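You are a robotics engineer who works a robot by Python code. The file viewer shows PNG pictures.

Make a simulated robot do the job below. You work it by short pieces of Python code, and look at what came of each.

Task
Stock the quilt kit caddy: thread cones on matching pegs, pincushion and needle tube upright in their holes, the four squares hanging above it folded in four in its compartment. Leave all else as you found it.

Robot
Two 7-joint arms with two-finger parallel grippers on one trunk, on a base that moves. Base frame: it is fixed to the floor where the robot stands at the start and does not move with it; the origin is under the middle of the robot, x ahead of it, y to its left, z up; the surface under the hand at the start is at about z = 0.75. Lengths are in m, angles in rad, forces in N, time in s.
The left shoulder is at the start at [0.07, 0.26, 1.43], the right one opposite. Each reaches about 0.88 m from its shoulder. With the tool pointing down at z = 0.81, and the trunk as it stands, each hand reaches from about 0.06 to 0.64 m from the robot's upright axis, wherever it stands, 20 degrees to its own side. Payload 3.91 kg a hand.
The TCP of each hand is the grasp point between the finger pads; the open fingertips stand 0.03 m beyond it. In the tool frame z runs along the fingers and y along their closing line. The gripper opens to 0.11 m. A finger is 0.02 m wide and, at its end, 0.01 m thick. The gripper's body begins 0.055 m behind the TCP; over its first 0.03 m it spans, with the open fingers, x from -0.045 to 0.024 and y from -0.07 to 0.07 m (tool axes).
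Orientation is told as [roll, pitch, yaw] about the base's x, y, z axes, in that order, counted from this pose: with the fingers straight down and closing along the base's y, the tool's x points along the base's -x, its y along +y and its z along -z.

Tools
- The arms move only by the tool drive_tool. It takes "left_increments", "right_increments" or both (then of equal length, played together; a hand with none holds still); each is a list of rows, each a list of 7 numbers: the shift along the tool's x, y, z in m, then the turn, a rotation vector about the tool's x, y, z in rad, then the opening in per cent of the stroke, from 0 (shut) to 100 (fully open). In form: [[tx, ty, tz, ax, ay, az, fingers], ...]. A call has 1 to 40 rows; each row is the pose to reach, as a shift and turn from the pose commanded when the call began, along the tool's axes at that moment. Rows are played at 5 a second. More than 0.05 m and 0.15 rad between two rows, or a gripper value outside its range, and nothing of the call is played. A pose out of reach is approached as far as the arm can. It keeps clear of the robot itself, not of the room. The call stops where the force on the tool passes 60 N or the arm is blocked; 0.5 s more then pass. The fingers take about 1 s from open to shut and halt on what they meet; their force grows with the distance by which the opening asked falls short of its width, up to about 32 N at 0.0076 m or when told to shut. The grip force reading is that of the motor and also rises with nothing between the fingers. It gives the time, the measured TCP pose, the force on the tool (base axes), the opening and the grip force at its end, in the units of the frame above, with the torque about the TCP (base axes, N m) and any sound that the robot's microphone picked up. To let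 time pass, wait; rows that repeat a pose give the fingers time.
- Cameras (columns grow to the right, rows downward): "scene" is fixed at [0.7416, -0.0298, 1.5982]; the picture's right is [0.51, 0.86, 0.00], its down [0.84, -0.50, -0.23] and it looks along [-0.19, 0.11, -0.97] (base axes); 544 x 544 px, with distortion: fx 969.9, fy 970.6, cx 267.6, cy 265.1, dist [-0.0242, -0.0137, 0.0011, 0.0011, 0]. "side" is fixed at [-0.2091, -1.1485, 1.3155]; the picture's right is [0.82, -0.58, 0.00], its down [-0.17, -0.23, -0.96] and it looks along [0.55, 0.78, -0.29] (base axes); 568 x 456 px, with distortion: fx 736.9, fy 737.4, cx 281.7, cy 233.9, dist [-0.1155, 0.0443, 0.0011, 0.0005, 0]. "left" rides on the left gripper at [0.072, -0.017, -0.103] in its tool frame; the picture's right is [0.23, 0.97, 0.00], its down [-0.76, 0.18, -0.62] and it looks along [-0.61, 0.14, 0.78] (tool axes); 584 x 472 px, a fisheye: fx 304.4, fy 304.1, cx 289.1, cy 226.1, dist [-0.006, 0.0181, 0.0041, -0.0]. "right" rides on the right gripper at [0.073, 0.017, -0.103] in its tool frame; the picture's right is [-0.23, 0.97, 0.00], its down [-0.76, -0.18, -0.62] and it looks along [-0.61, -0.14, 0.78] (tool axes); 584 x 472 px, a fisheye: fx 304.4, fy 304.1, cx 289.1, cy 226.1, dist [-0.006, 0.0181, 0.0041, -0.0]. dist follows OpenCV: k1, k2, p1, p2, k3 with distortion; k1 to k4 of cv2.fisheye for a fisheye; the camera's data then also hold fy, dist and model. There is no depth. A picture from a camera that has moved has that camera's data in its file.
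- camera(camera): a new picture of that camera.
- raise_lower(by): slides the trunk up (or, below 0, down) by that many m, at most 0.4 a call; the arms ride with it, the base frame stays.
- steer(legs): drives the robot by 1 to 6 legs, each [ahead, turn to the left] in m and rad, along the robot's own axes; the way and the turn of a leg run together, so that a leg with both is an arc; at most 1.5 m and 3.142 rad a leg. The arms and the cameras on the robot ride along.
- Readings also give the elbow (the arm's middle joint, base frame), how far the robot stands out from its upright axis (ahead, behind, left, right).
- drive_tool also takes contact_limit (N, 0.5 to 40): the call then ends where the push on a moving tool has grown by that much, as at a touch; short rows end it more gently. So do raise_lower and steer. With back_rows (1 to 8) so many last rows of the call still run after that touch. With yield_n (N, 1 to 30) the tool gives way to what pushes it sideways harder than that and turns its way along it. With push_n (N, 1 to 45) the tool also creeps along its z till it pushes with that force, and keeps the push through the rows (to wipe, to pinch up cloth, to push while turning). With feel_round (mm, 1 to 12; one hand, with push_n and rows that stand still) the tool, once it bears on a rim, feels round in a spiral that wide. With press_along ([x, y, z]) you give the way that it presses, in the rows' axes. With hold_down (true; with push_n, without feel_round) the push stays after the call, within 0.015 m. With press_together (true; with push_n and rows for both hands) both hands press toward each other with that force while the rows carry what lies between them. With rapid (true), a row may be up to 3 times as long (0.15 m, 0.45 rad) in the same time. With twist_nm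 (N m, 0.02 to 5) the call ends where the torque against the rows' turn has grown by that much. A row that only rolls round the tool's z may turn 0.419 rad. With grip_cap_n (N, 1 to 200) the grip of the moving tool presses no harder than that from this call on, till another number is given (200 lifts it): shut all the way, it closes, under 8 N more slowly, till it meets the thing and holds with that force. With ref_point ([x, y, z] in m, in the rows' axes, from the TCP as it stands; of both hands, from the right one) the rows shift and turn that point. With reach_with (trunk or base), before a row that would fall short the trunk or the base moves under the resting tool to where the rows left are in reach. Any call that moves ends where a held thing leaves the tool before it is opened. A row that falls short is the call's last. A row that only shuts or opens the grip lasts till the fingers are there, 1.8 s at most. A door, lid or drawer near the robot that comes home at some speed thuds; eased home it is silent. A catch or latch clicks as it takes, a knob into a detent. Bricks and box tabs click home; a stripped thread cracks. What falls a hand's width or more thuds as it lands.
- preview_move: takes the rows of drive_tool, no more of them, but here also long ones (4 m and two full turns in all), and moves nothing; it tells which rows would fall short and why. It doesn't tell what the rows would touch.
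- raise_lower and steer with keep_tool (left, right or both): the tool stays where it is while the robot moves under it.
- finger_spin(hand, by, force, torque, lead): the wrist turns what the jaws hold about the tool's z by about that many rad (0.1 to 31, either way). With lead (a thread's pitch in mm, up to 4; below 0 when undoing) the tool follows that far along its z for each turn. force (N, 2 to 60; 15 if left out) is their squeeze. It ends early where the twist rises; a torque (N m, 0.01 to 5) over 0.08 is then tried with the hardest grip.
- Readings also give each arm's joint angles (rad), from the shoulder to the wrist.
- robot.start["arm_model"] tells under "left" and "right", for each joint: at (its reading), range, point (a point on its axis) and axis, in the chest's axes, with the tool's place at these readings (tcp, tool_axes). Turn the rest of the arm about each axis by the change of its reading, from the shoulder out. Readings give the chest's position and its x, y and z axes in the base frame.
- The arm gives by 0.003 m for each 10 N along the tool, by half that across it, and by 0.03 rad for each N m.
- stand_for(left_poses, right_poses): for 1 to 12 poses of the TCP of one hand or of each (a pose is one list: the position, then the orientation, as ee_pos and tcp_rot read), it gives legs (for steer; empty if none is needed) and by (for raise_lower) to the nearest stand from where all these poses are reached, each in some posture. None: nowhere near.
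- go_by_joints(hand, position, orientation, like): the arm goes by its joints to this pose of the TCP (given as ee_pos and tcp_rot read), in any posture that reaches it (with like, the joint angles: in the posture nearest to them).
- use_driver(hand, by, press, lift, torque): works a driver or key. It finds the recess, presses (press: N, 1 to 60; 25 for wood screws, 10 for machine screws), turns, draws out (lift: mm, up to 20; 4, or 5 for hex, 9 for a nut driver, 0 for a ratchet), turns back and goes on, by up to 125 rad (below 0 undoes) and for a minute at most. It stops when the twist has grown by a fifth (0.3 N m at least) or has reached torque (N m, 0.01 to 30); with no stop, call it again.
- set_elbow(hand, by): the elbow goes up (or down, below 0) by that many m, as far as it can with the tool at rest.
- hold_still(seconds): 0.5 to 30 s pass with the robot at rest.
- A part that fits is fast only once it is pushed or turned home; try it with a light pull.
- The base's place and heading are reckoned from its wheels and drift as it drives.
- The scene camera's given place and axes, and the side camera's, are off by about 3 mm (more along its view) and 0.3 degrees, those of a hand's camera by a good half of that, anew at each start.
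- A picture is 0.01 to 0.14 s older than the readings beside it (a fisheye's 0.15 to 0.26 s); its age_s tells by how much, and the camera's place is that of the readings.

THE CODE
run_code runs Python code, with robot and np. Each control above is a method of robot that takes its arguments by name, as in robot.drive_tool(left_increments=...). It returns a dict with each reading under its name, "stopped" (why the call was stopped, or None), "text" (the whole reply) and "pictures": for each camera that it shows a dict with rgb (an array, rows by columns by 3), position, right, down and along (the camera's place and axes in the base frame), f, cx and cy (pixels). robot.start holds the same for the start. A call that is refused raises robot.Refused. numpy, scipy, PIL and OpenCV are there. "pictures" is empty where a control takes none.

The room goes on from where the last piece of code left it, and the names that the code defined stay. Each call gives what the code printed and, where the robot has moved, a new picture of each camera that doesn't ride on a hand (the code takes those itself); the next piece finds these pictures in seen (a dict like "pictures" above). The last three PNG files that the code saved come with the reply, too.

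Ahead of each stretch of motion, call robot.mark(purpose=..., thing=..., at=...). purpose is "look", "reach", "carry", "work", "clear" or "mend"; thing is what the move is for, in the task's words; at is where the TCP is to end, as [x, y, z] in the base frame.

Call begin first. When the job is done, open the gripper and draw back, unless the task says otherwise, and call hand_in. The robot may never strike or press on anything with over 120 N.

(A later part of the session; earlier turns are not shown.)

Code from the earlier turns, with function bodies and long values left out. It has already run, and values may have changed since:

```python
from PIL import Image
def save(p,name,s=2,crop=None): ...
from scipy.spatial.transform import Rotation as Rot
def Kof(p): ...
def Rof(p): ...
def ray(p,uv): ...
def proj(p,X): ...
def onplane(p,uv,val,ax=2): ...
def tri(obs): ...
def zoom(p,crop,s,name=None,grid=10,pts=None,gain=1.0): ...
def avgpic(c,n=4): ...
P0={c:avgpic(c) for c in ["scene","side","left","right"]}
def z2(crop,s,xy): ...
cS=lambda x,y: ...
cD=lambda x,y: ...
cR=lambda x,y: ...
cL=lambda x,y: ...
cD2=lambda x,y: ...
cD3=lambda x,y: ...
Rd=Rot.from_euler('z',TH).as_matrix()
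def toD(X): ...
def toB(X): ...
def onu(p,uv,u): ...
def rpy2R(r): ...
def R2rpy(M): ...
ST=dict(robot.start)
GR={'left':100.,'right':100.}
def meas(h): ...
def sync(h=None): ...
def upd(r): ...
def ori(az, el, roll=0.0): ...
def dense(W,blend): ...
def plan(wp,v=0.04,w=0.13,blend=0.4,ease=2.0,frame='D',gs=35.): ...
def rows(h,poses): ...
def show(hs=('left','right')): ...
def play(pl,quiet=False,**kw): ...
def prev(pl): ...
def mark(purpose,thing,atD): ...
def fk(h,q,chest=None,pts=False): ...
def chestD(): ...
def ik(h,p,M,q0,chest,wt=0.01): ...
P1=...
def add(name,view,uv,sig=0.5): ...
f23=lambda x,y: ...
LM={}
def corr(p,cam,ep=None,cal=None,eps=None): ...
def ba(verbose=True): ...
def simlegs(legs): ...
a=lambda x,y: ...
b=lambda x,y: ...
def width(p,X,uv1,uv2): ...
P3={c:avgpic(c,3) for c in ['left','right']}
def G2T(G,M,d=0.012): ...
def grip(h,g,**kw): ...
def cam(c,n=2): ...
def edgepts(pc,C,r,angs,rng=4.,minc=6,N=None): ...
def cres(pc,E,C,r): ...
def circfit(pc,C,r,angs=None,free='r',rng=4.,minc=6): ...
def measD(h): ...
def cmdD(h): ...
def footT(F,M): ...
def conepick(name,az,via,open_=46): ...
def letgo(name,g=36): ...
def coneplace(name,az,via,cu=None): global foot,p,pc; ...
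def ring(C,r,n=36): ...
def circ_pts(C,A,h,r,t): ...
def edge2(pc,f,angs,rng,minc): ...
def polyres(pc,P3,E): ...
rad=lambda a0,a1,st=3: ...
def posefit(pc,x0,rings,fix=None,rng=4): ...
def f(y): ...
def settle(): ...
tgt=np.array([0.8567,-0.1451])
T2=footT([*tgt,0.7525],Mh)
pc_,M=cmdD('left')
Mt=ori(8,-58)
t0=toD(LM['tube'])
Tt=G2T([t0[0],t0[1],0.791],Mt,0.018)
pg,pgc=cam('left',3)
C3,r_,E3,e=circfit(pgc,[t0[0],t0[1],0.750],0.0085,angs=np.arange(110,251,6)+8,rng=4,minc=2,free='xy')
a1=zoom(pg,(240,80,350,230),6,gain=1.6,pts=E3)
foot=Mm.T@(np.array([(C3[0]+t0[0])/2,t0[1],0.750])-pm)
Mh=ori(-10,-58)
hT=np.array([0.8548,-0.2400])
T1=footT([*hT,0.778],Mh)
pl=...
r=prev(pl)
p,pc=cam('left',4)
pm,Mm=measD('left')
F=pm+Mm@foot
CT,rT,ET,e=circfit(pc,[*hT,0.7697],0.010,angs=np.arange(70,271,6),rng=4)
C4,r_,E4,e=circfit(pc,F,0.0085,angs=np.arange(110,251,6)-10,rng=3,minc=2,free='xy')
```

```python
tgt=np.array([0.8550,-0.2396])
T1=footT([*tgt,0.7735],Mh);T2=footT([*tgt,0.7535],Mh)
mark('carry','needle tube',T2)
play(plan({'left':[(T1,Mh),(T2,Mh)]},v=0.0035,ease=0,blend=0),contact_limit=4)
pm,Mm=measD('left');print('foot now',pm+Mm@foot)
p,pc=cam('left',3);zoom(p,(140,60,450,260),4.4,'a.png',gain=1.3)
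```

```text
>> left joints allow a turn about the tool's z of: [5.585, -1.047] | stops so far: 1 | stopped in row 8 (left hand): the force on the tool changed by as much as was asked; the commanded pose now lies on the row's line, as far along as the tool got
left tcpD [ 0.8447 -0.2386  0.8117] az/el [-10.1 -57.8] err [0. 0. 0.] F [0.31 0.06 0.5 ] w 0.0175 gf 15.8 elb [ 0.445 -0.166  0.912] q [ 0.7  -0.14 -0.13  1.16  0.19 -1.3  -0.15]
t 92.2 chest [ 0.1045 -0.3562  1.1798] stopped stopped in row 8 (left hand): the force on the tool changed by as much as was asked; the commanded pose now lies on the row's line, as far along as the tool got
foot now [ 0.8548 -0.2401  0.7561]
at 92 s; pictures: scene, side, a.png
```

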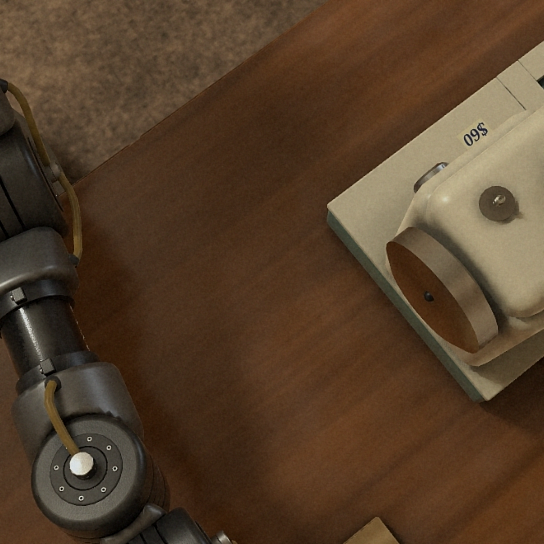

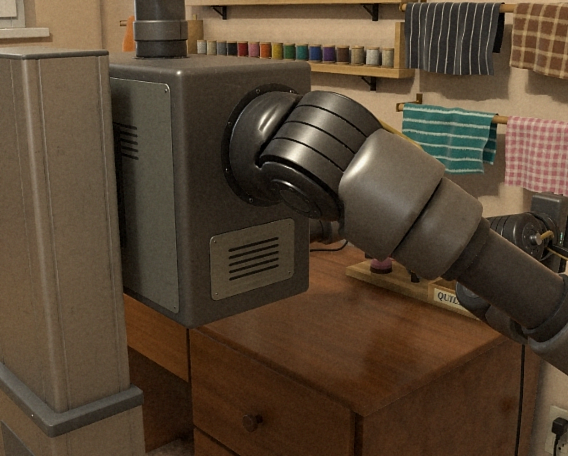

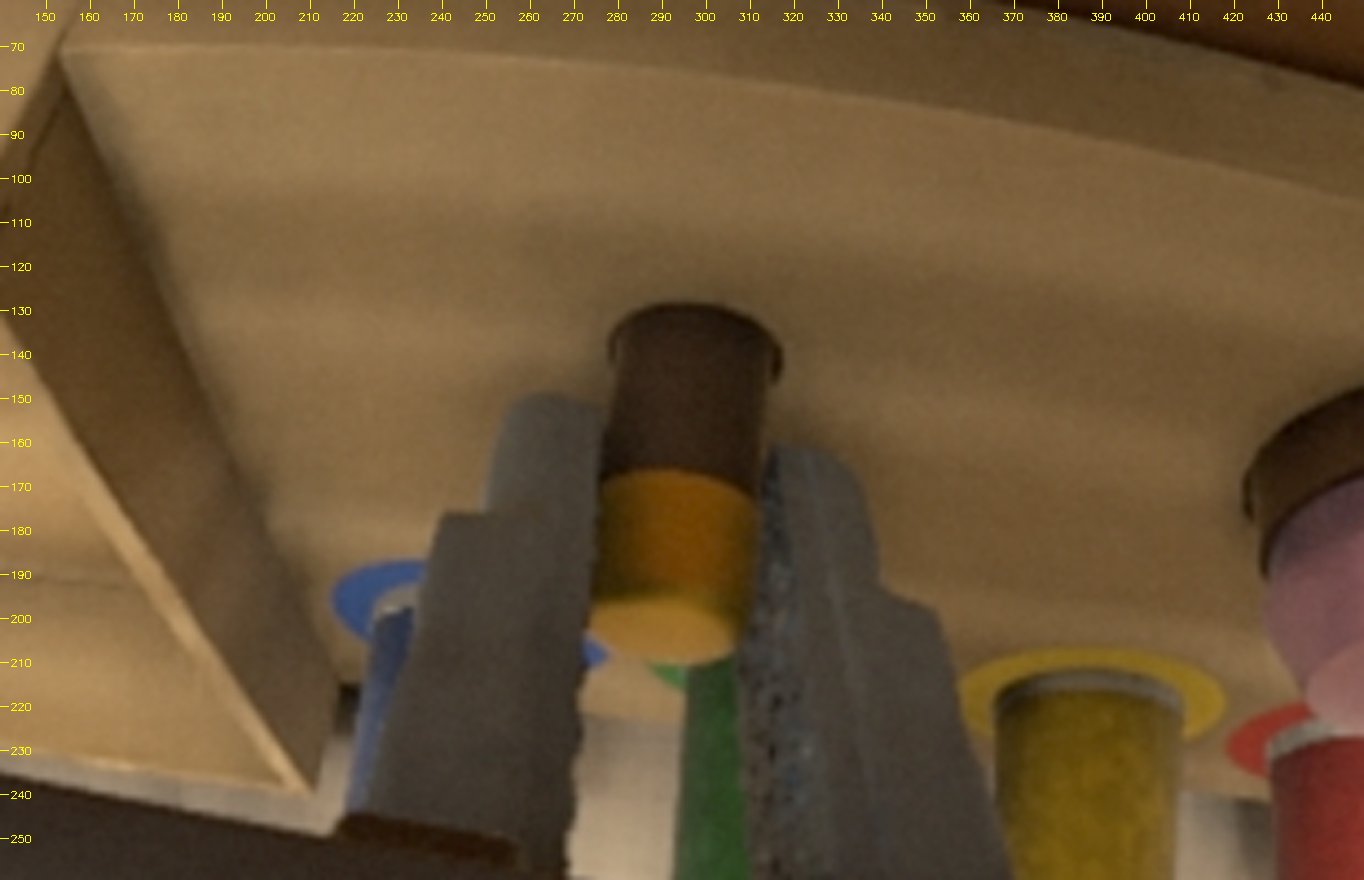

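```python
def cori(h,phi,psi):
    # clamp plane holds the desk's v; phi: pitch of that plane, psi: inward swing; camera outward
    s=1 if h=='left' else -1;f,q=np.radians([phi,psi]);d=np.array([np.cos(f),0,np.sin(f)]);out=np.array([0,s,0.])
    z=np.cos(q)*d-np.sin(q)*out;x=np.cos(q)*out+np.sin(q)*d
    return np.stack([x,np.cross(z,x),z],1)
def tipT(P,M): return np.array(P,float)-0.03*M[:,2]
c,C=chestD()
def wdist(h,T,M,sz,dh=0):
    C2=Rot.from_euler('z',np.radians(dh)).as_matrix()@C
    sh=np.r_[c[:2],sz]+C2@np.array([0.0698,0.26 if h=='left' else -0.26,0]);return np.linalg.norm(T-0.19*M[:,2]-sh)
for nmx,h,P in [('tealL','left',(0.916,-0.165,1.026)),('tealR','right',(0.911,-0.328,1.039)),('pinkL','left',(0.913,-0.424,1.023)),('pinkR','right',(0.903,-0.587,1.037)),('darkR','right',(0.917,-0.33,1.232)),('brownL','left',(0.918,-0.412,1.252))]:
    for psi in (0,20,35):
        M=cori(h,38,psi);print(nmx,psi,[(sz,round(wdist(h,tipT(P,M),M,sz),3)) for sz in(1.10,1.14,1.18,1.28,1.35)])
q=np.array(ST['left_joint angles']);_,_,PP=fk('left',np.array([0.9,0,0,0.035,0,0,0]),None,True);print('max',np.linalg.norm(PP[5]-PP[1]))
for q4 in(0.2,0.4,0.6,2.4,2.51):_,_,PP=fk('left',np.array([0.9,0,0,q4,0,0,0]),None,True);print(q4,np.linalg.norm(PP[5]-PP[1]))
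# the iron's cord
R3c=corr(P3['right'],'right');Dc=corr(P0['side'],'side')
cordD=np.array([(567,283),(550,288),(536,298),(528,314),(524,340),(522,380),(519,420),(516,455)],float)
for uv in [(385,0),(420,70),(455,150),(490,210),(525,229),(560,222),(583,211)]:
    best=min(((np.abs(np.array(tri([(R3c,uv),(Dc,cordD[i]+(cordD[i+1]-cordD[i])*t)])[1])).sum(),i,t) for i in range(7) for t in np.linspace(0,1,11)))
    i,t=best[1:];print(uv,toD(tri([(R3c,uv),(Dc,cordD[i]+(cordD[i+1]-cordD[i])*t)])[0]),round(best[0],1))
```

```text
tealL 0 [(1.1, np.float64(0.599)), (1.14, np.float64(0.614)), (1.18, np.float64(0.632)), (1.28, np.float64(0.683)), (1.35, np.float64(0.726))]
tealL 20 [(1.1, np.float64(0.603)), (1.14, np.float64(0.617)), (1.18, np.float64(0.634)), (1.28, np.float64(0.684)), (1.35, np.float64(0.726))]
tealL 35 [(1.1, np.float64(0.62)), (1.14, np.float64(0.633)), (1.18, np.float64(0.649)), (1.28, np.float64(0.696)), (1.35, np.float64(0.735))]
tealR 0 [(1.1, np.float64(0.673)), (1.14, np.float64(0.686)), (1.18, np.float64(0.7)), (1.28, np.float64(0.746)), (1.35, np.float64(0.783))]
tealR 20 [(1.1, np.float64(0.651)), (1.14, np.float64(0.664)), (1.18, np.float64(0.678)), (1.28, np.float64(0.724)), (1.35, np.float64(0.762))]
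tealR 35 [(1.1, np.float64(0.651)), (1.14, np.float64(0.662)), (1.18, np.float64(0.676)), (1.28, np.float64(0.719)), (1.35, np.float64(0.756))]
pinkL 0 [(1.1, np.float64(0.677)), (1.14, np.float64(0.691)), (1.18, np.float64(0.706)), (1.28, np.float64(0.753)), (1.35, np.float64(0.792))]
pinkL 20 [(1.1, np.float64(0.651)), (1.14, np.float64(0.664)), (1.18, np.float64(0.68)), (1.28, np.float64(0.728)), (1.35, np.float64(0.767))]
pinkL 35 [(1.1, np.float64(0.647)), (1.14, np.float64(0.659)), (1.18, np.float64(0.674)), (1.28, np.float64(0.72)), (1.35, np.float64(0.758))]
pinkR 0 [(1.1, np.float64(0.601)), (1.14, np.float64(0.615)), (1.18, np.float64(0.632)), (1.28, np.float64(0.682)), (1.35, np.float64(0.723))]
pinkR 20 [(1.1, np.float64(0.609)), (1.14, np.float64(0.622)), (1.18, np.float64(0.638)), (1.28, np.float64(0.687)), (1.35, np.float64(0.727))]
pinkR 35 [(1.1, np.float64(0.629)), (1.14, np.float64(0.642)), (1.18, np.float64(0.656)), (1.28, np.float64(0.701)), (1.35, np.float64(0.739))]
darkR 0 [(1.1, np.float64(0.648)), (1.14, np.float64(0.649)), (1.18, np.float64(0.653)), (1.28, np.float64(0.673)), (1.35, np.float64(0.696))]
darkR 20 [(1.1, np.float64(0.628)), (1.14, np.float64(0.629)), (1.18, np.float64(0.632)), (1.28, np.float64(0.652)), (1.35, np.float64(0.674))]
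darkR 35 [(1.1, np.float64(0.633)), (1.14, np.float64(0.633)), (1.18, np.float64(0.635)), (1.28, np.float64(0.652)), (1.35, np.float64(0.673))]
brownL 0 [(1.1, np.float64(0.641)), (1.14, np.float64(0.642)), (1.18, np.float64(0.644)), (1.28, np.float64(0.662)), (1.35, np.float64(0.682))]
brownL 20 [(1.1, np.float64(0.618)), (1.14, np.float64(0.618)), (1.18, np.float64(0.62)), (1.28, np.float64(0.637)), (1.35, np.float64(0.657))]
brownL 35 [(1.1, np.float64(0.621)), (1.14, np.float64(0.62)), (1.18, np.float64(0.621)), (1.28, np.float64(0.635)), (1.35, np.float64(0.654))]
max 0.6889874736895861
0.2 0.6907904406438089
0.4 0.6867392611922679
0.6 0.6758956204586043
2.4 0.3136728668253708
2.51 0.2803017141270982
(385, 0) [ 0.4875 -0.7143  1.007 ] 2148.1
(420, 70) [ 0.5744 -0.7091  0.9805] 590.6
(455, 150) [ 2.2174  0.1623 -0.0411] 0.8
(490, 210) [ 0.7412 -0.5716  0.8566] 4.0
(525, 229) [ 0.6477 -0.6388  0.9169] 0.0
(560, 222) [ 0.6917 -0.5848  0.8264] 0.7
(583, 211) [ 0.6983 -0.5803  0.7876] 2.0
at 92 s; pictures: none, as the robot has not moved
```

```python
def simarm(pl,step=3):
    for h in pl:
        q=np.array(ST[h+'_joint angles'])
        for i,(p,M,g) in enumerate(pl[h]):
            q,e,PP=ik(h,toD(p),Rd.T@M,q,chestD())
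            if i%step==step-1 or i==len(pl[h])-1: print(h,i,'tcp',toD(p).round(3),'wr',PP[5].round(3),'el',PP[3].round(2),q.round(2),round(e,3))
PSI={'left':10,'right':25}
TIP={'left':np.array([0.916,-0.166,1.026]),'right':np.array([0.909,-0.326,1.037])}
MG={h:cori(h,38,PSI[h]) for h in PSI}
PRE={h:tipT(TIP[h],MG[h])-0.05*MG[h][:,2]+[0,0,0.003] for h in PSI}
pl_,Ml=cmdD('left');pr_,Mr=cmdD('right')
wp={'left':[(pl_+[-0.012,0.002,0.045],Ml,26),((0.80,-0.20,0.92),ori(-10,-15,45),50),(PRE['left'],MG['left'],58)],
    'right':[(pr_+[0.02,0.05,0.0],ori(3,-3,-90),48),((0.79,-0.43,1.0),ori(18,10,-90),55),(PRE['right'],MG['right'],58)]}
GRs=GR['left'];GR['left']=26
pl=plan(wp,v=0.04);GR['left']=GRs;r=prev(pl);simarm(pl)
```

```text
21 rows: every row is in reach
left 2 tcp [ 0.83  -0.232  0.861] wr [ 0.715 -0.218  1.012] el [ 0.44 -0.15  0.9 ] [ 0.65 -0.08 -0.22  1.39  0.19 -1.4  -0.17] 0.0
left 5 tcp [ 0.817 -0.219  0.887] wr [ 0.666 -0.207  1.002] el [ 0.41 -0.1   0.87] [ 0.54  0.05 -0.36  1.61  0.16 -1.22 -0.25] 0.0
left 8 tcp [ 0.808 -0.205  0.91 ] wr [ 0.632 -0.187  0.979] el [ 0.38 -0.04  0.86] [ 0.48  0.21 -0.49  1.72  0.21 -0.95 -0.39] 0.0
left 11 tcp [ 0.813 -0.191  0.931] wr [ 0.624 -0.172  0.949] el [ 0.38 -0.02  0.86] [ 0.46  0.29 -0.61  1.7   0.4  -0.62 -0.65] 0.0
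left 14 tcp [ 0.827 -0.176  0.95 ] wr [ 0.641 -0.16   0.913] el [ 0.38 -0.01  0.87] [ 0.49  0.31 -0.69  1.55  0.55 -0.25 -0.86] 0.0
left 17 tcp [ 0.843 -0.162  0.968] wr [ 0.675 -0.14   0.881] el [ 0.4  -0.01  0.88] [ 0.56  0.3  -0.75  1.31  0.65  0.15 -0.97] 0.0
left 20 tcp [ 0.854 -0.152  0.98 ] wr [ 0.706 -0.119  0.865] el [ 0.43 -0.03  0.9 ] [ 0.64  0.28 -0.76  1.08  0.71  0.45 -1.01] 0.0
right 2 tcp [ 0.712 -0.583  1.01 ] wr [ 0.523 -0.597  1.015] el [ 0.39 -0.84  0.97] [ 0.82  0.68 -1.35  2.09  0.99 -0.89 -1.14] 0.0
right 5 tcp [ 0.745 -0.518  1.006] wr [ 0.558 -0.552  0.995] el [ 0.42 -0.8   0.96] [ 0.86  0.55 -1.39  1.92  0.89 -0.75 -1.03] 0.0
right 8 tcp [ 0.775 -0.461  1.002] wr [ 0.594 -0.511  0.974] el [ 0.44 -0.76  0.96] [ 0.89  0.42 -1.41  1.72  0.82 -0.58 -0.94] 0.0
right 11 tcp [ 0.801 -0.42   0.999] wr [ 0.628 -0.481  0.95 ] el [ 0.46 -0.72  0.96] [ 0.92  0.31 -1.44  1.49  0.82 -0.38 -0.89] 0.0
right 14 tcp [ 0.821 -0.395  0.998] wr [ 0.659 -0.464  0.926] el [ 0.46 -0.68  0.96] [ 0.93  0.2  -1.46  1.25  0.86 -0.16 -0.87] 0.0
right 17 tcp [ 0.839 -0.374  0.996] wr [ 0.691 -0.45   0.903] el [ 0.47 -0.63  0.96] [ 0.93  0.07 -1.45  0.94  0.91  0.09 -0.81] 0.0
right 20 tcp [ 0.852 -0.36   0.995] wr [ 0.716 -0.44   0.889] el [ 0.47 -0.57  0.96] [ 0.93 -0.09 -1.36  0.59  0.94  0.36 -0.75] 0.0
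at 92 s; pictures: scene, side
```

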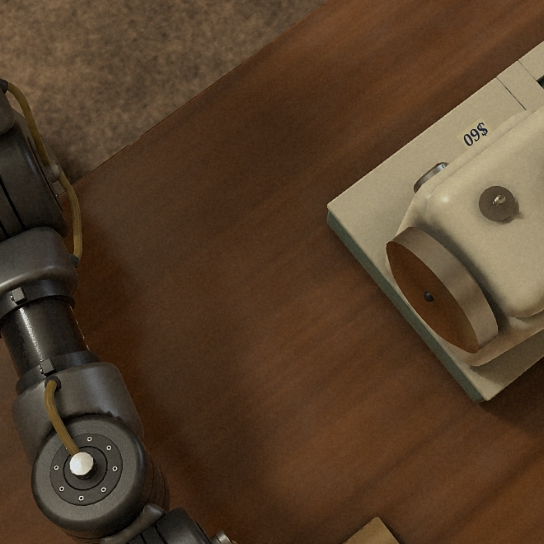

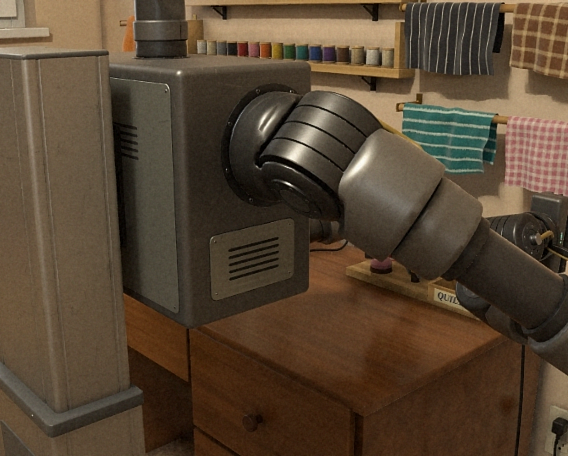

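```python
mark('clear','needle tube',pl_+[-0.012,0.002,0.045]);grip('left',26,quiet=True)
pl=plan(wp,v=0.04)
mark('reach','teal square',PRE['left']);play(pl);settle()
def both(name='a.png',s=2.3,crop=(0,0,584,300),ptsD=None,gain=1.2,n=2):
    out={};ims=[]
    for h in('left','right'):
        p,pc=cam(h,n);out[h]=pc;ims.append(zoom(p,crop,s,grid=20,gain=gain,pts=None if ptsD is None else proj(pc,toB(ptsD))))
    Image.fromarray(np.vstack(ims)).save(name);return out
V=both(ptsD=toD([LM['tealL'],LM['tealR'],LM['tealBR']]))
```

```text
>> left joints allow a turn about the tool's z of: [5.585, -1.047] | stops so far: 1
>> left joints allow a turn about the tool's z of: [2.618, -5.76] | right joints allow a turn about the tool's z of: [4.712, -2.618] | stops so far: 1
left tcpD [ 0.8536 -0.1516  0.9801] az/el [-12.5  37.2] err [-0.4  0.5 -0.4] F [-0.54  0.48 -0.3 ] w 0.0646 gf 0.1 elb [ 0.428 -0.024  0.898] q [ 0.65  0.29 -0.8   1.08  0.75  0.43 -0.99]
right tcpD [ 0.8519 -0.3599  0.9946] az/el [30.6 33.8] err [ 0.1 -0.1 -0.8] F [-0.04 -0.3   0.  ] w 0.0631 gf 0.1 elb [ 0.469 -0.568  0.96 ] q [ 0.92 -0.09 -1.36  0.61  0.93  0.36 -0.76]
t 97.7 chest [ 0.1046 -0.3558  1.1798] stopped None
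at 98 s; pictures: scene, side, a.png
```

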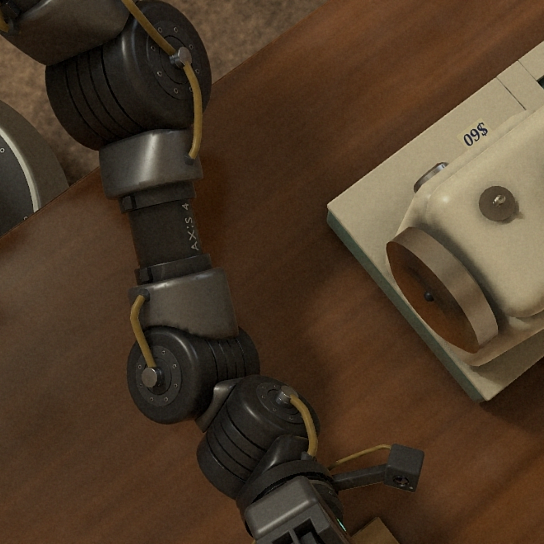

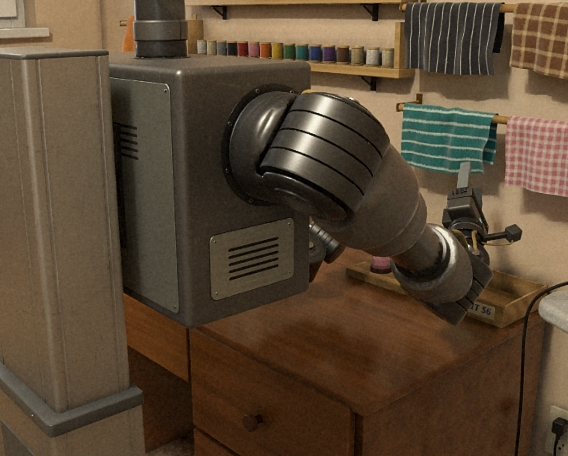

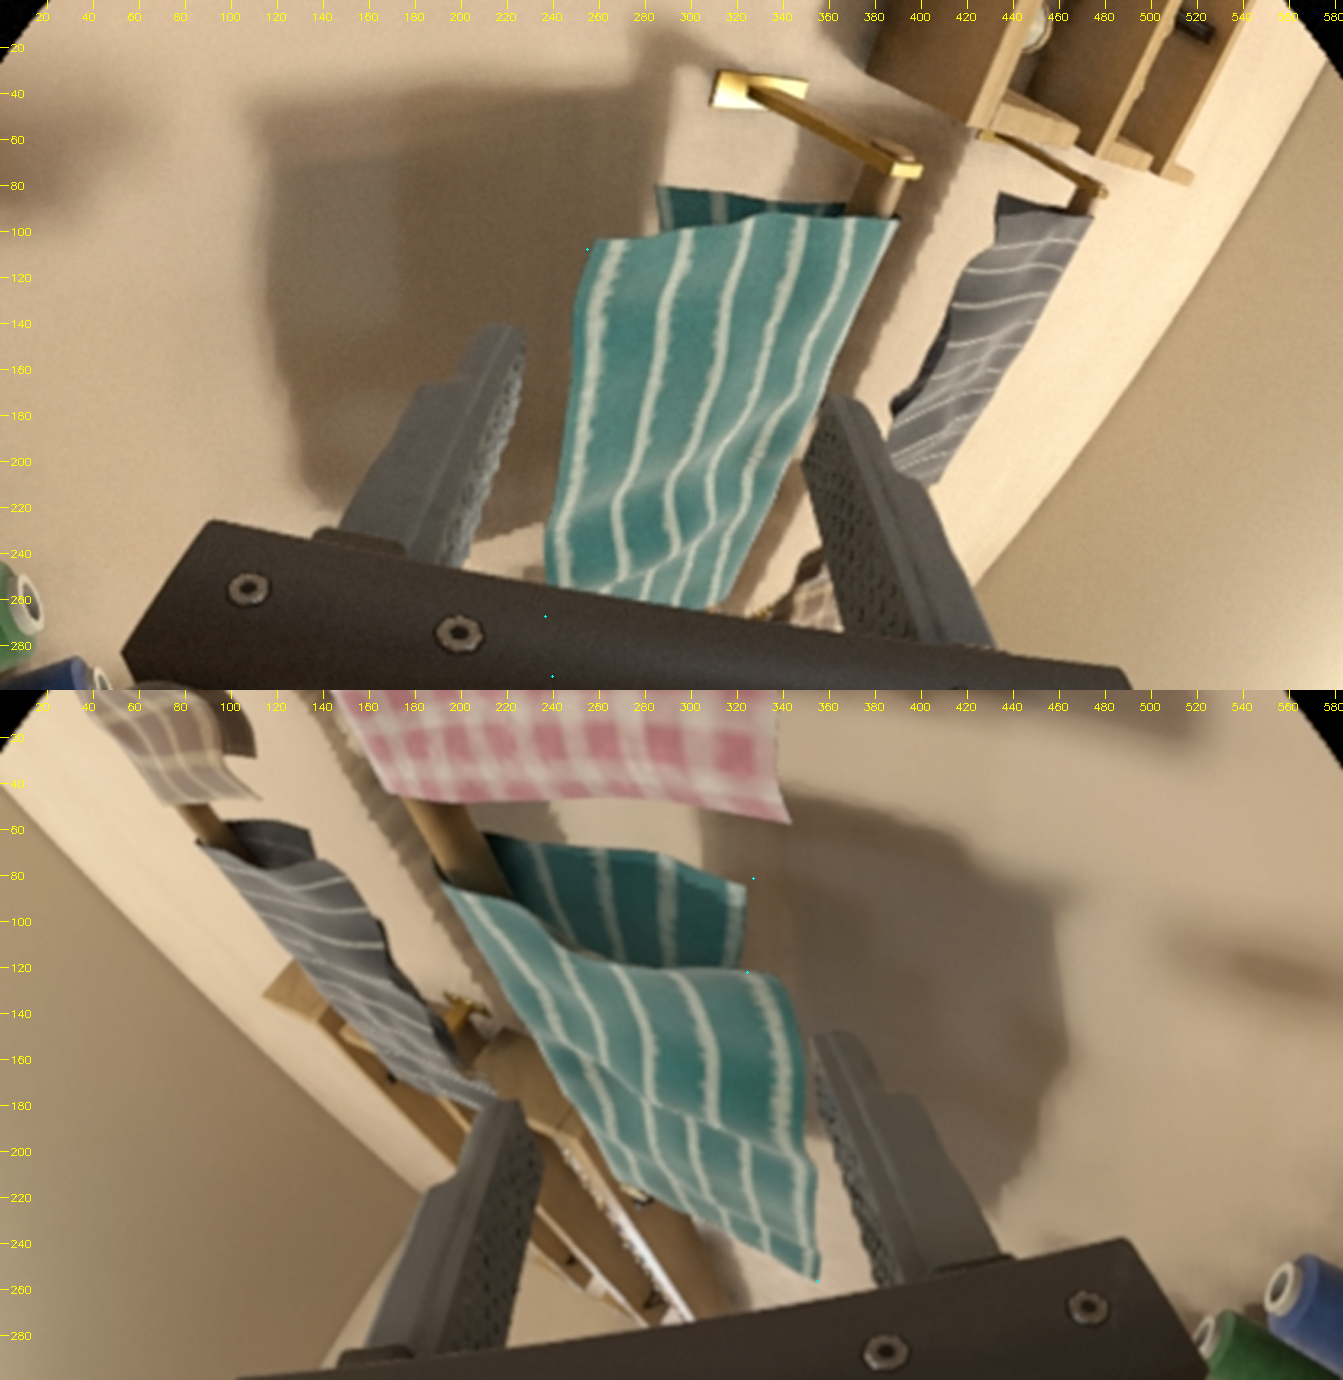

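```python
def curve3(pa,ptsA,pb,ptsB,guess=None):
    B=np.array(ptsB,float);Bd=np.vstack([B[i]+(B[i+1]-B[i])*np.linspace(0,1,30)[:,None] for i in range(len(B)-1)]);rb=ray(pb,Bd);out=[]
    for uv in ptsA:
        ra=ray(pa,uv);n=np.cross(ra,pb['position']-pa['position']);n/=np.linalg.norm(n);i=np.abs(rb@n).argmin()
        X,e=tri([(pa,uv),(pb,Bd[i])]);out.append(np.r_[toD(X),np.abs(e).max()])
    return np.array(out)
fb=lambda x,y:f23(x,y-690)
R1c=corr(P1['right'],'right',0)
hl=[f23(*q) for q in [(598,239),(584,275),(575,310),(573,380),(568,430),(560,470),(548,510),(545,545)]]
hr=[fb(*q) for q in [(775,975),(790,1000),(799,1030),(805,1080),(802,1140),(815,1175),(815,1230),(820,1280)]]
hd=[cD3(*q) for q in [(122,985),(200,1000),(300,1025),(400,1043),(460,1047),(540,1040),(622,1036)]]
h1=[f23(*q) for q in [(1015,436),(1012,400),(1015,350),(1012,290),(1005,250),(985,205),(987,176)]]
print(curve3(V['left'],hl,R1c,h1));print(curve3(V['right'],hr,R1c,h1));print(curve3(V['right'],hr,Dc,hd))
print('corners',toD(tri([(V['left'],hl[0]),(V['right'],hr[-1]),(Dc,hd[0]),(R1c,h1[0])])[0]),tri([(V['right'],hr[0]),(Dc,hd[-1]),(R1c,h1[-1])]))
print('back R',toD(tri([(V['right'],fb(746,884)),(Dc,cD3(678,987)),(R1c,f23(948,174))])[0]),'back L',toD(tri([(V['left'],f23(655,186)),(corr(P1['left'],'left',0),f23(311,451))])[0]))
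print('pinkL',toD(tri([(V['right'],fb(792,824)),(Dc,cD3(750,1110)),(R1c,f23(993,109))])[0]))
Image.fromarray(np.hstack([zoom(V['left'],(200,60,400,260),3.4),zoom(V['right'],(180,40,380,240),3.4)])).save('a.png')
```

```text
[[ 0.9165 -0.1387  0.999   2.2   ]
 [ 0.9169 -0.1476  0.9984  0.2   ]
 [ 0.918  -0.1585  0.9984  0.    ]
 [ 0.9157 -0.1801  0.9999  0.2   ]
 [ 0.9131 -0.1959  0.9994  0.1   ]
 [ 0.9125 -0.2115  0.9983  0.3   ]
 [ 0.9132 -0.2291  0.9969  0.3   ]
 [ 0.9128 -0.2473  0.9973  0.2   ]]
[[ 0.9171 -0.3461  1.0065  0.    ]
 [ 0.9233 -0.3307  1.0065  0.    ]
 [ 0.9228 -0.32    1.0043  0.1   ]
 [ 0.9181 -0.3037  1.0008  0.2   ]
 [ 0.9113 -0.2814  0.9993  0.    ]
 [ 0.9137 -0.2568  0.9964  0.1   ]
 [ 0.9147 -0.2065  0.9975  0.1   ]
 [ 0.918  -0.139   0.997   0.1   ]]
[[ 0.9215 -0.341   1.0092  0.2   ]
 [ 0.9237 -0.3301  1.0068  0.    ]
 [ 0.9233 -0.3193  1.0046  0.2   ]
 [ 0.919  -0.3026  1.0013  0.1   ]
 [ 0.91   -0.2841  0.9986  0.1   ]
 [ 0.9131 -0.258   0.996   0.    ]
 [ 0.9128 -0.2116  0.9964  0.    ]
 [ 0.9179 -0.1395  0.997   0.2   ]]
corners [ 0.9175 -0.1388  0.9979] (array([ 0.9548, -0.2207,  1.0078]), [array([-3.7, -2.7]), array([-0.1,  1.8]), array([-0.7,  1.1])])
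back R [ 0.9401 -0.3533  1.0257] back L [ 0.9466 -0.1405  1.0386]
pinkL [ 0.9118 -0.3985  0.9953]
at 98 s; pictures: a.png
```

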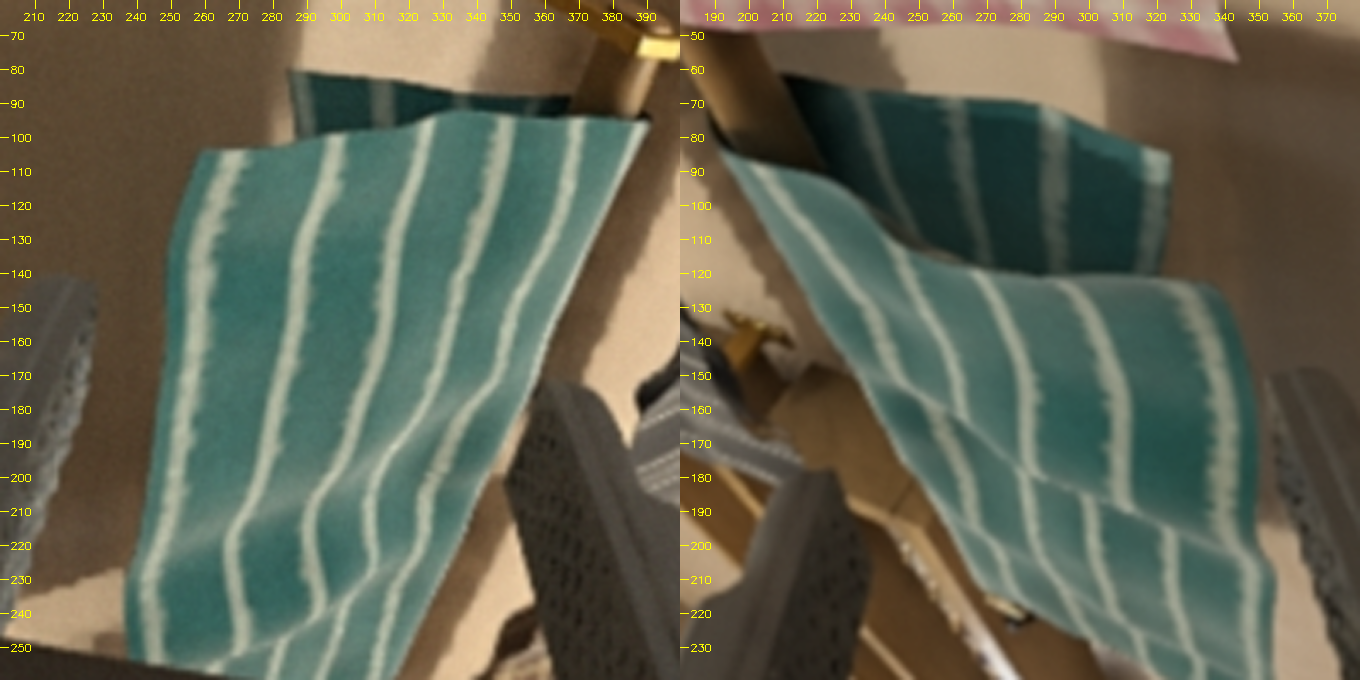

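```python
TIP={'left':np.array([0.916,-0.164,1.0265]),'right':np.array([0.920,-0.324,1.033])}
TG={h:tipT(TIP[h],MG[h]) for h in TIP}
pl=plan({h:[(TG[h]+[-0.006,0,-0.010],MG[h],58),(TG[h],MG[h],58)] for h in TG},v=0.018);r=prev(pl);assert 'every row' in r['text']
mark('reach','teal square',TG['left']);play(pl)
V=both('a.png',crop=(140,40,440,260),s=3)
grip(['left','right'],0,grip_cap_n=200)
V=both('b.png',crop=(140,40,440,260),s=3)
Image.fromarray(np.hstack([np.array(Image.open('a.png')),np.array(Image.open('b.png'))])).save('c.png')
import os;os.remove('a.png');os.remove('b.png')
```

```text
6 rows: every row is in reach
>> left joints allow a turn about the tool's z of: [2.967, -5.934] | right joints allow a turn about the tool's z of: [4.887, -1.571] | stops so far: 1
left tcpD [ 0.8927 -0.1583  1.0082] az/el [-12.5  37.2] err [-0.   0.5 -0.1] F [-0.06  0.31  0.2 ] w 0.0646 gf 0.0 elb [ 0.46  -0.045  0.923] q [ 0.76  0.23 -0.77  0.94  0.69  0.45 -0.97]
right tcpD [ 0.8987 -0.3369  1.0156] az/el [30.6 33.8] err [ 0.2 -0.2 -0.7] F [-0.04 -0.3  -0.2 ] w 0.0631 gf 0.1 elb [ 0.488 -0.498  1.022] q [ 1.04 -0.31 -0.62  0.21  0.33  0.86 -1.32]
t 99.9 chest [ 0.1047 -0.3559  1.1798] stopped None
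>> left joints allow a turn about the tool's z of: [2.967, -5.934] | right joints allow a turn about the tool's z of: [4.887, -1.571] | stops so far: 1
left tcpD [ 0.8927 -0.1583  1.0079] az/el [-12.5  37.2] err [-0.   0.5 -0.4] F [-0.31 -0.06 -0.2 ] w 0.0019 gf 32.1 elb [ 0.46  -0.045  0.923] q [ 0.76  0.23 -0.78  0.94  0.69  0.45 -0.97]
right tcpD [ 0.8993 -0.3363  1.0154] az/el [30.6 33.8] err [ 0.7  0.5 -0.9] F [-0.23 -0.17  0.1 ] w 0.0015 gf 32.2 elb [ 0.488 -0.499  1.023] q [ 1.04 -0.31 -0.59  0.21  0.3   0.87 -1.35]
t 101.5 chest [ 0.1047 -0.3558  1.1798] stopped None
at 102 s; pictures: scene, side, c.png
```

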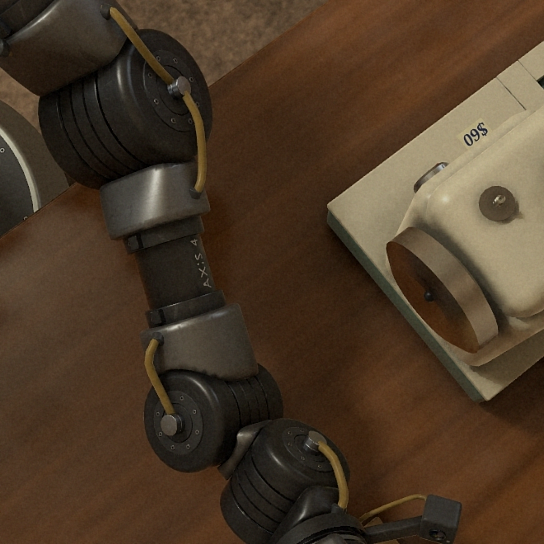

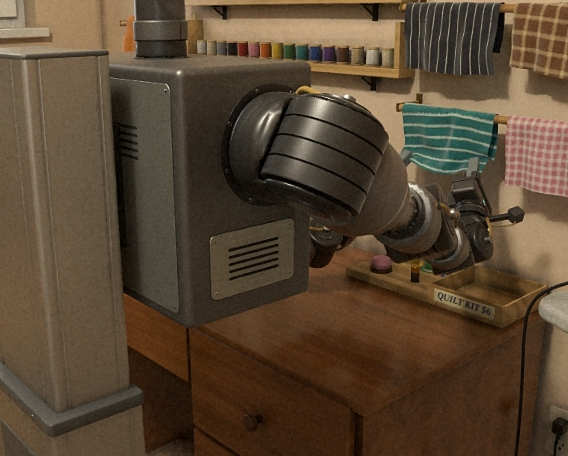

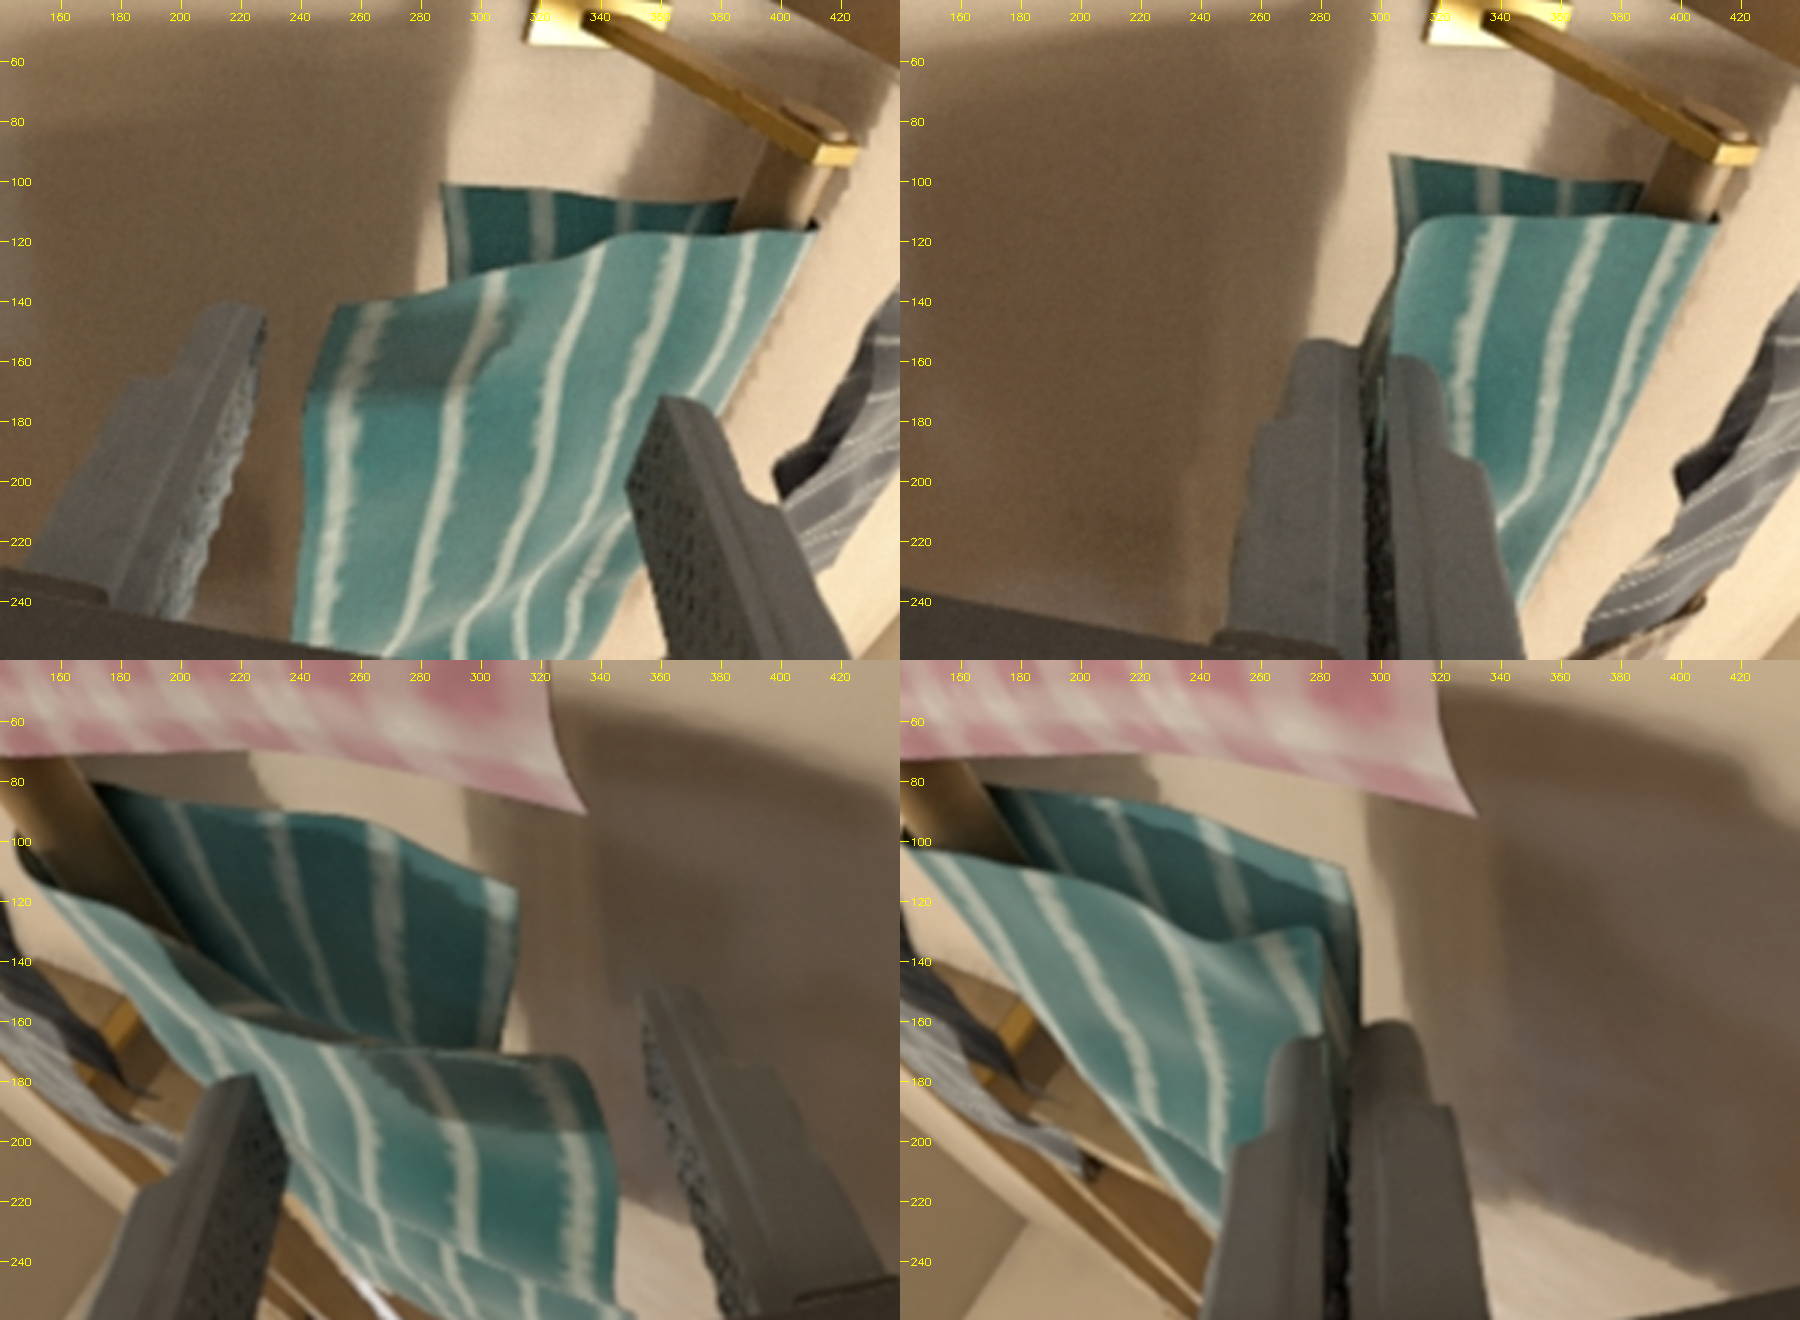

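```python
def tips(h): p,M=cmdD(h);return p+0.03*M[:,2]
HALF=0.081
def pair(seq,half=None,g=None):
    wp={'left':[],'right':[]}
    for t in seq:
        u,v,z,phi=t[:4];hf=t[4] if len(t)>4 and t[4] is not None else HALF;gg=t[5] if len(t)>5 else g
        for h,s in(('left',1),('right',-1)):
            M=cori(h,phi,PSI[h]);wp[h].append((tipT((u,v+s*hf,z),M),M,gg))
    return wp
seq=[(0.86,-0.244,1.05,25),(0.795,-0.25,1.15,0),(0.795,-0.265,1.275,-20),(0.71,-0.32,1.23,-28),(0.645,-0.36,1.0,-45)]
pl=plan(pair(seq),v=0.032);r=prev(pl);simarm(pl,4)
```

```text
22 rows: every row is in reach
left 3 tcp [ 0.818 -0.159  1.065] wr [ 0.641 -0.126  1.003] el [0.41 0.06 0.92] [ 0.65  0.51 -0.8   1.74  0.55 -0.35 -1.12] 0.0
left 7 tcp [ 0.767 -0.167  1.18 ] wr [ 0.581 -0.134  1.194] el [0.48 0.08 1.01] [ 0.97  0.55 -0.48  2.1  -0.77 -1.17 -0.12] 0.0
left 11 tcp [ 0.73  -0.203  1.267] wr [ 0.559 -0.17   1.342] el [0.49 0.07 1.33] [ 2.02  0.59 -1.36  1.99 -1.47 -0.57  1.28] 0.0
left 15 tcp [ 0.665 -0.246  1.173] wr [ 0.509 -0.213  1.276] el [0.49 0.02 1.37] [ 2.13  0.44 -1.64  2.24 -1.47 -0.49  1.77] 0.0
left 19 tcp [ 0.632 -0.268  1.051] wr [ 0.495 -0.235  1.178] el [ 0.53 -0.03  1.32] [ 1.97  0.31 -1.78  2.32 -1.47 -0.6   2.01] 0.0
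left 21 tcp [ 0.624 -0.274  1.021] wr [ 0.492 -0.241  1.153] el [ 0.54 -0.04  1.3 ] [ 1.91  0.28 -1.81  2.32 -1.46 -0.63  2.04] 0.0
right 3 tcp [ 0.82  -0.339  1.065] wr [ 0.724 -0.399  0.934] el [ 0.47 -0.48  1.  ] [ 1.05 -0.33 -1.93  0.03  1.1  -0.04 -0.02] 0.05
right 7 tcp [ 0.77  -0.347  1.18 ] wr [ 0.811 -0.512  1.162] el [ 0.54 -0.57  1.13] [ 1.5  -0.11 -2.57  0.03  1.01  0.4   1.22] 0.121
right 11 tcp [ 0.732 -0.383  1.266] wr [ 0.7   -0.485  1.471] el [ 0.51 -0.56  1.32] [ 2.01 -0.14 -2.57  0.03  1.47  1.61  2.79] 0.054
right 15 tcp [ 0.667 -0.426  1.171] wr [ 0.734 -0.48   1.393] el [ 0.53 -0.56  1.27] [ 1.87 -0.15 -2.57  0.03  1.47  1.72  2.85] 0.115
right 19 tcp [ 0.634 -0.448  1.05 ] wr [ 0.775 -0.51   1.242] el [ 0.54 -0.58  1.17] [ 1.62 -0.11 -2.57  0.03  1.47  1.69  2.75] 0.138
right 21 tcp [ 0.626 -0.454  1.019] wr [ 0.78  -0.523  1.199] el [ 0.54 -0.59  1.14] [ 1.55 -0.08 -2.57  0.03  1.47  1.67  2.7 ] 0.14
at 102 s; pictures: scene, side
```

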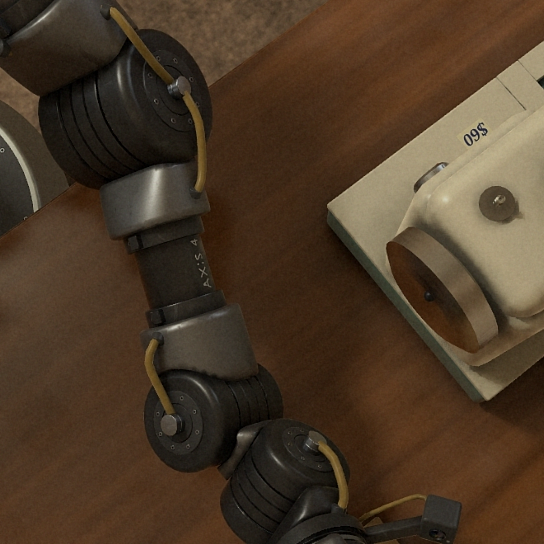

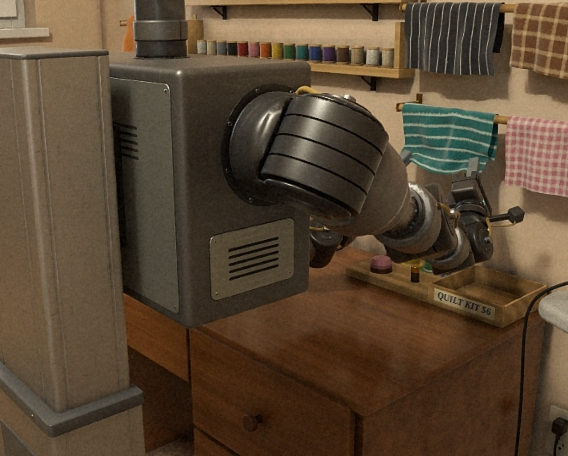

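```python
def simarm(pl,step=3):
    for h in pl:
        q=np.array(ST[h+'_joint angles'])
        for i,(p,M,g) in enumerate(pl[h]):
            q0=q.copy();q0[3]=max(q0[3],0.7)
            q,e,PP=ik(h,toD(p),Rd.T@M,q0,chestD(),wt=0.03)
            if i%step==step-1 or i==len(pl[h])-1: print(h,i,'tcp',toD(p).round(3),'wr',PP[5].round(3),'el',PP[3].round(2),q.round(2),round(e,3))
seq=[(0.86,-0.244,1.05,28),(0.795,-0.25,1.15,12),(0.795,-0.265,1.27,2),(0.72,-0.32,1.21,-4),(0.665,-0.36,1.0,-20)]
pl=plan(pair(seq),v=0.032);r=prev(pl);simarm(pl,3)
```

```text
21 rows: every row is in reach
left 2 tcp [ 0.838 -0.158  1.039] wr [ 0.674 -0.125  0.95 ] el [0.42 0.03 0.91] [ 0.64  0.43 -0.82  1.5   0.63 -0.02 -1.1 ] 0.0
left 5 tcp [ 0.784 -0.162  1.117] wr [ 0.604 -0.129  1.065] el [0.42 0.07 0.93] [ 0.68  0.55 -0.78  1.96  0.53 -0.61 -1.16] 0.0
left 8 tcp [ 0.766 -0.172  1.209] wr [ 0.58  -0.139  1.187] el [0.47 0.08 1.  ] [ 0.91  0.58 -0.67  2.11  0.1  -1.09 -0.82] 0.0
left 11 tcp [ 0.722 -0.211  1.236] wr [ 0.536 -0.177  1.241] el [0.51 0.08 1.26] [ 1.8   0.6  -1.34  2.21 -1.47 -1.17  1.31] 0.001
left 14 tcp [ 0.678 -0.243  1.16 ] wr [ 0.493 -0.21   1.187] el [ 0.46 -0.15  1.43] [ 2.37 -0.06 -2.44  2.37 -1.47 -1.11  2.64] 0.0
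left 17 tcp [ 0.653 -0.262  1.07 ] wr [ 0.477 -0.23   1.128] el [ 0.47 -0.24  1.38] [ 2.25 -0.3  -2.57  2.38 -1.47 -1.07  2.91] 0.004
left 20 tcp [ 0.637 -0.274  1.01 ] wr [ 0.47  -0.244  1.087] el [ 0.49 -0.25  1.34] [ 2.12 -0.34 -2.57  2.34 -1.47 -1.05  2.93] 0.006
right 2 tcp [ 0.841 -0.338  1.041] wr [ 0.689 -0.418  0.959] el [ 0.43 -0.58  0.91] [ 0.72 -0.08 -0.7   1.19  0.23  0.15 -1.43] 0.0
right 5 tcp [ 0.786 -0.342  1.118] wr [ 0.621 -0.423  1.07 ] el [ 0.42 -0.6   0.9 ] [ 0.69 -0.04 -0.67  1.67  0.18 -0.47 -1.42] 0.0
right 8 tcp [ 0.768 -0.352  1.21 ] wr [ 0.597 -0.432  1.189] el [ 0.46 -0.58  0.95] [ 0.85 -0.09 -0.55  1.83 -0.   -0.94 -1.27] 0.0
right 11 tcp [ 0.724 -0.391  1.236] wr [ 0.552 -0.471  1.24 ] el [ 0.44 -0.49  0.96] [ 0.81 -0.37 -0.08  2.02 -0.58 -1.31 -1.2 ] 0.0
right 14 tcp [ 0.68  -0.423  1.16 ] wr [ 0.51  -0.504  1.184] el [ 0.49 -0.68  1.  ] [ 1.01  0.17 -0.45  2.21 -1.47 -1.19  0.4 ] 0.0
right 17 tcp [ 0.655 -0.442  1.07 ] wr [ 0.489 -0.522  1.115] el [ 0.44 -0.7   0.93] [ 0.77  0.23 -0.43  2.29 -1.37 -1.18  0.3 ] 0.0
right 20 tcp [ 0.639 -0.454  1.009] wr [ 0.478 -0.534  1.068] el [ 0.37 -0.69  0.87] [ 0.53  0.2  -0.32  2.3  -1.19 -1.15 -0.02] 0.0
at 102 s; pictures: scene, side
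```

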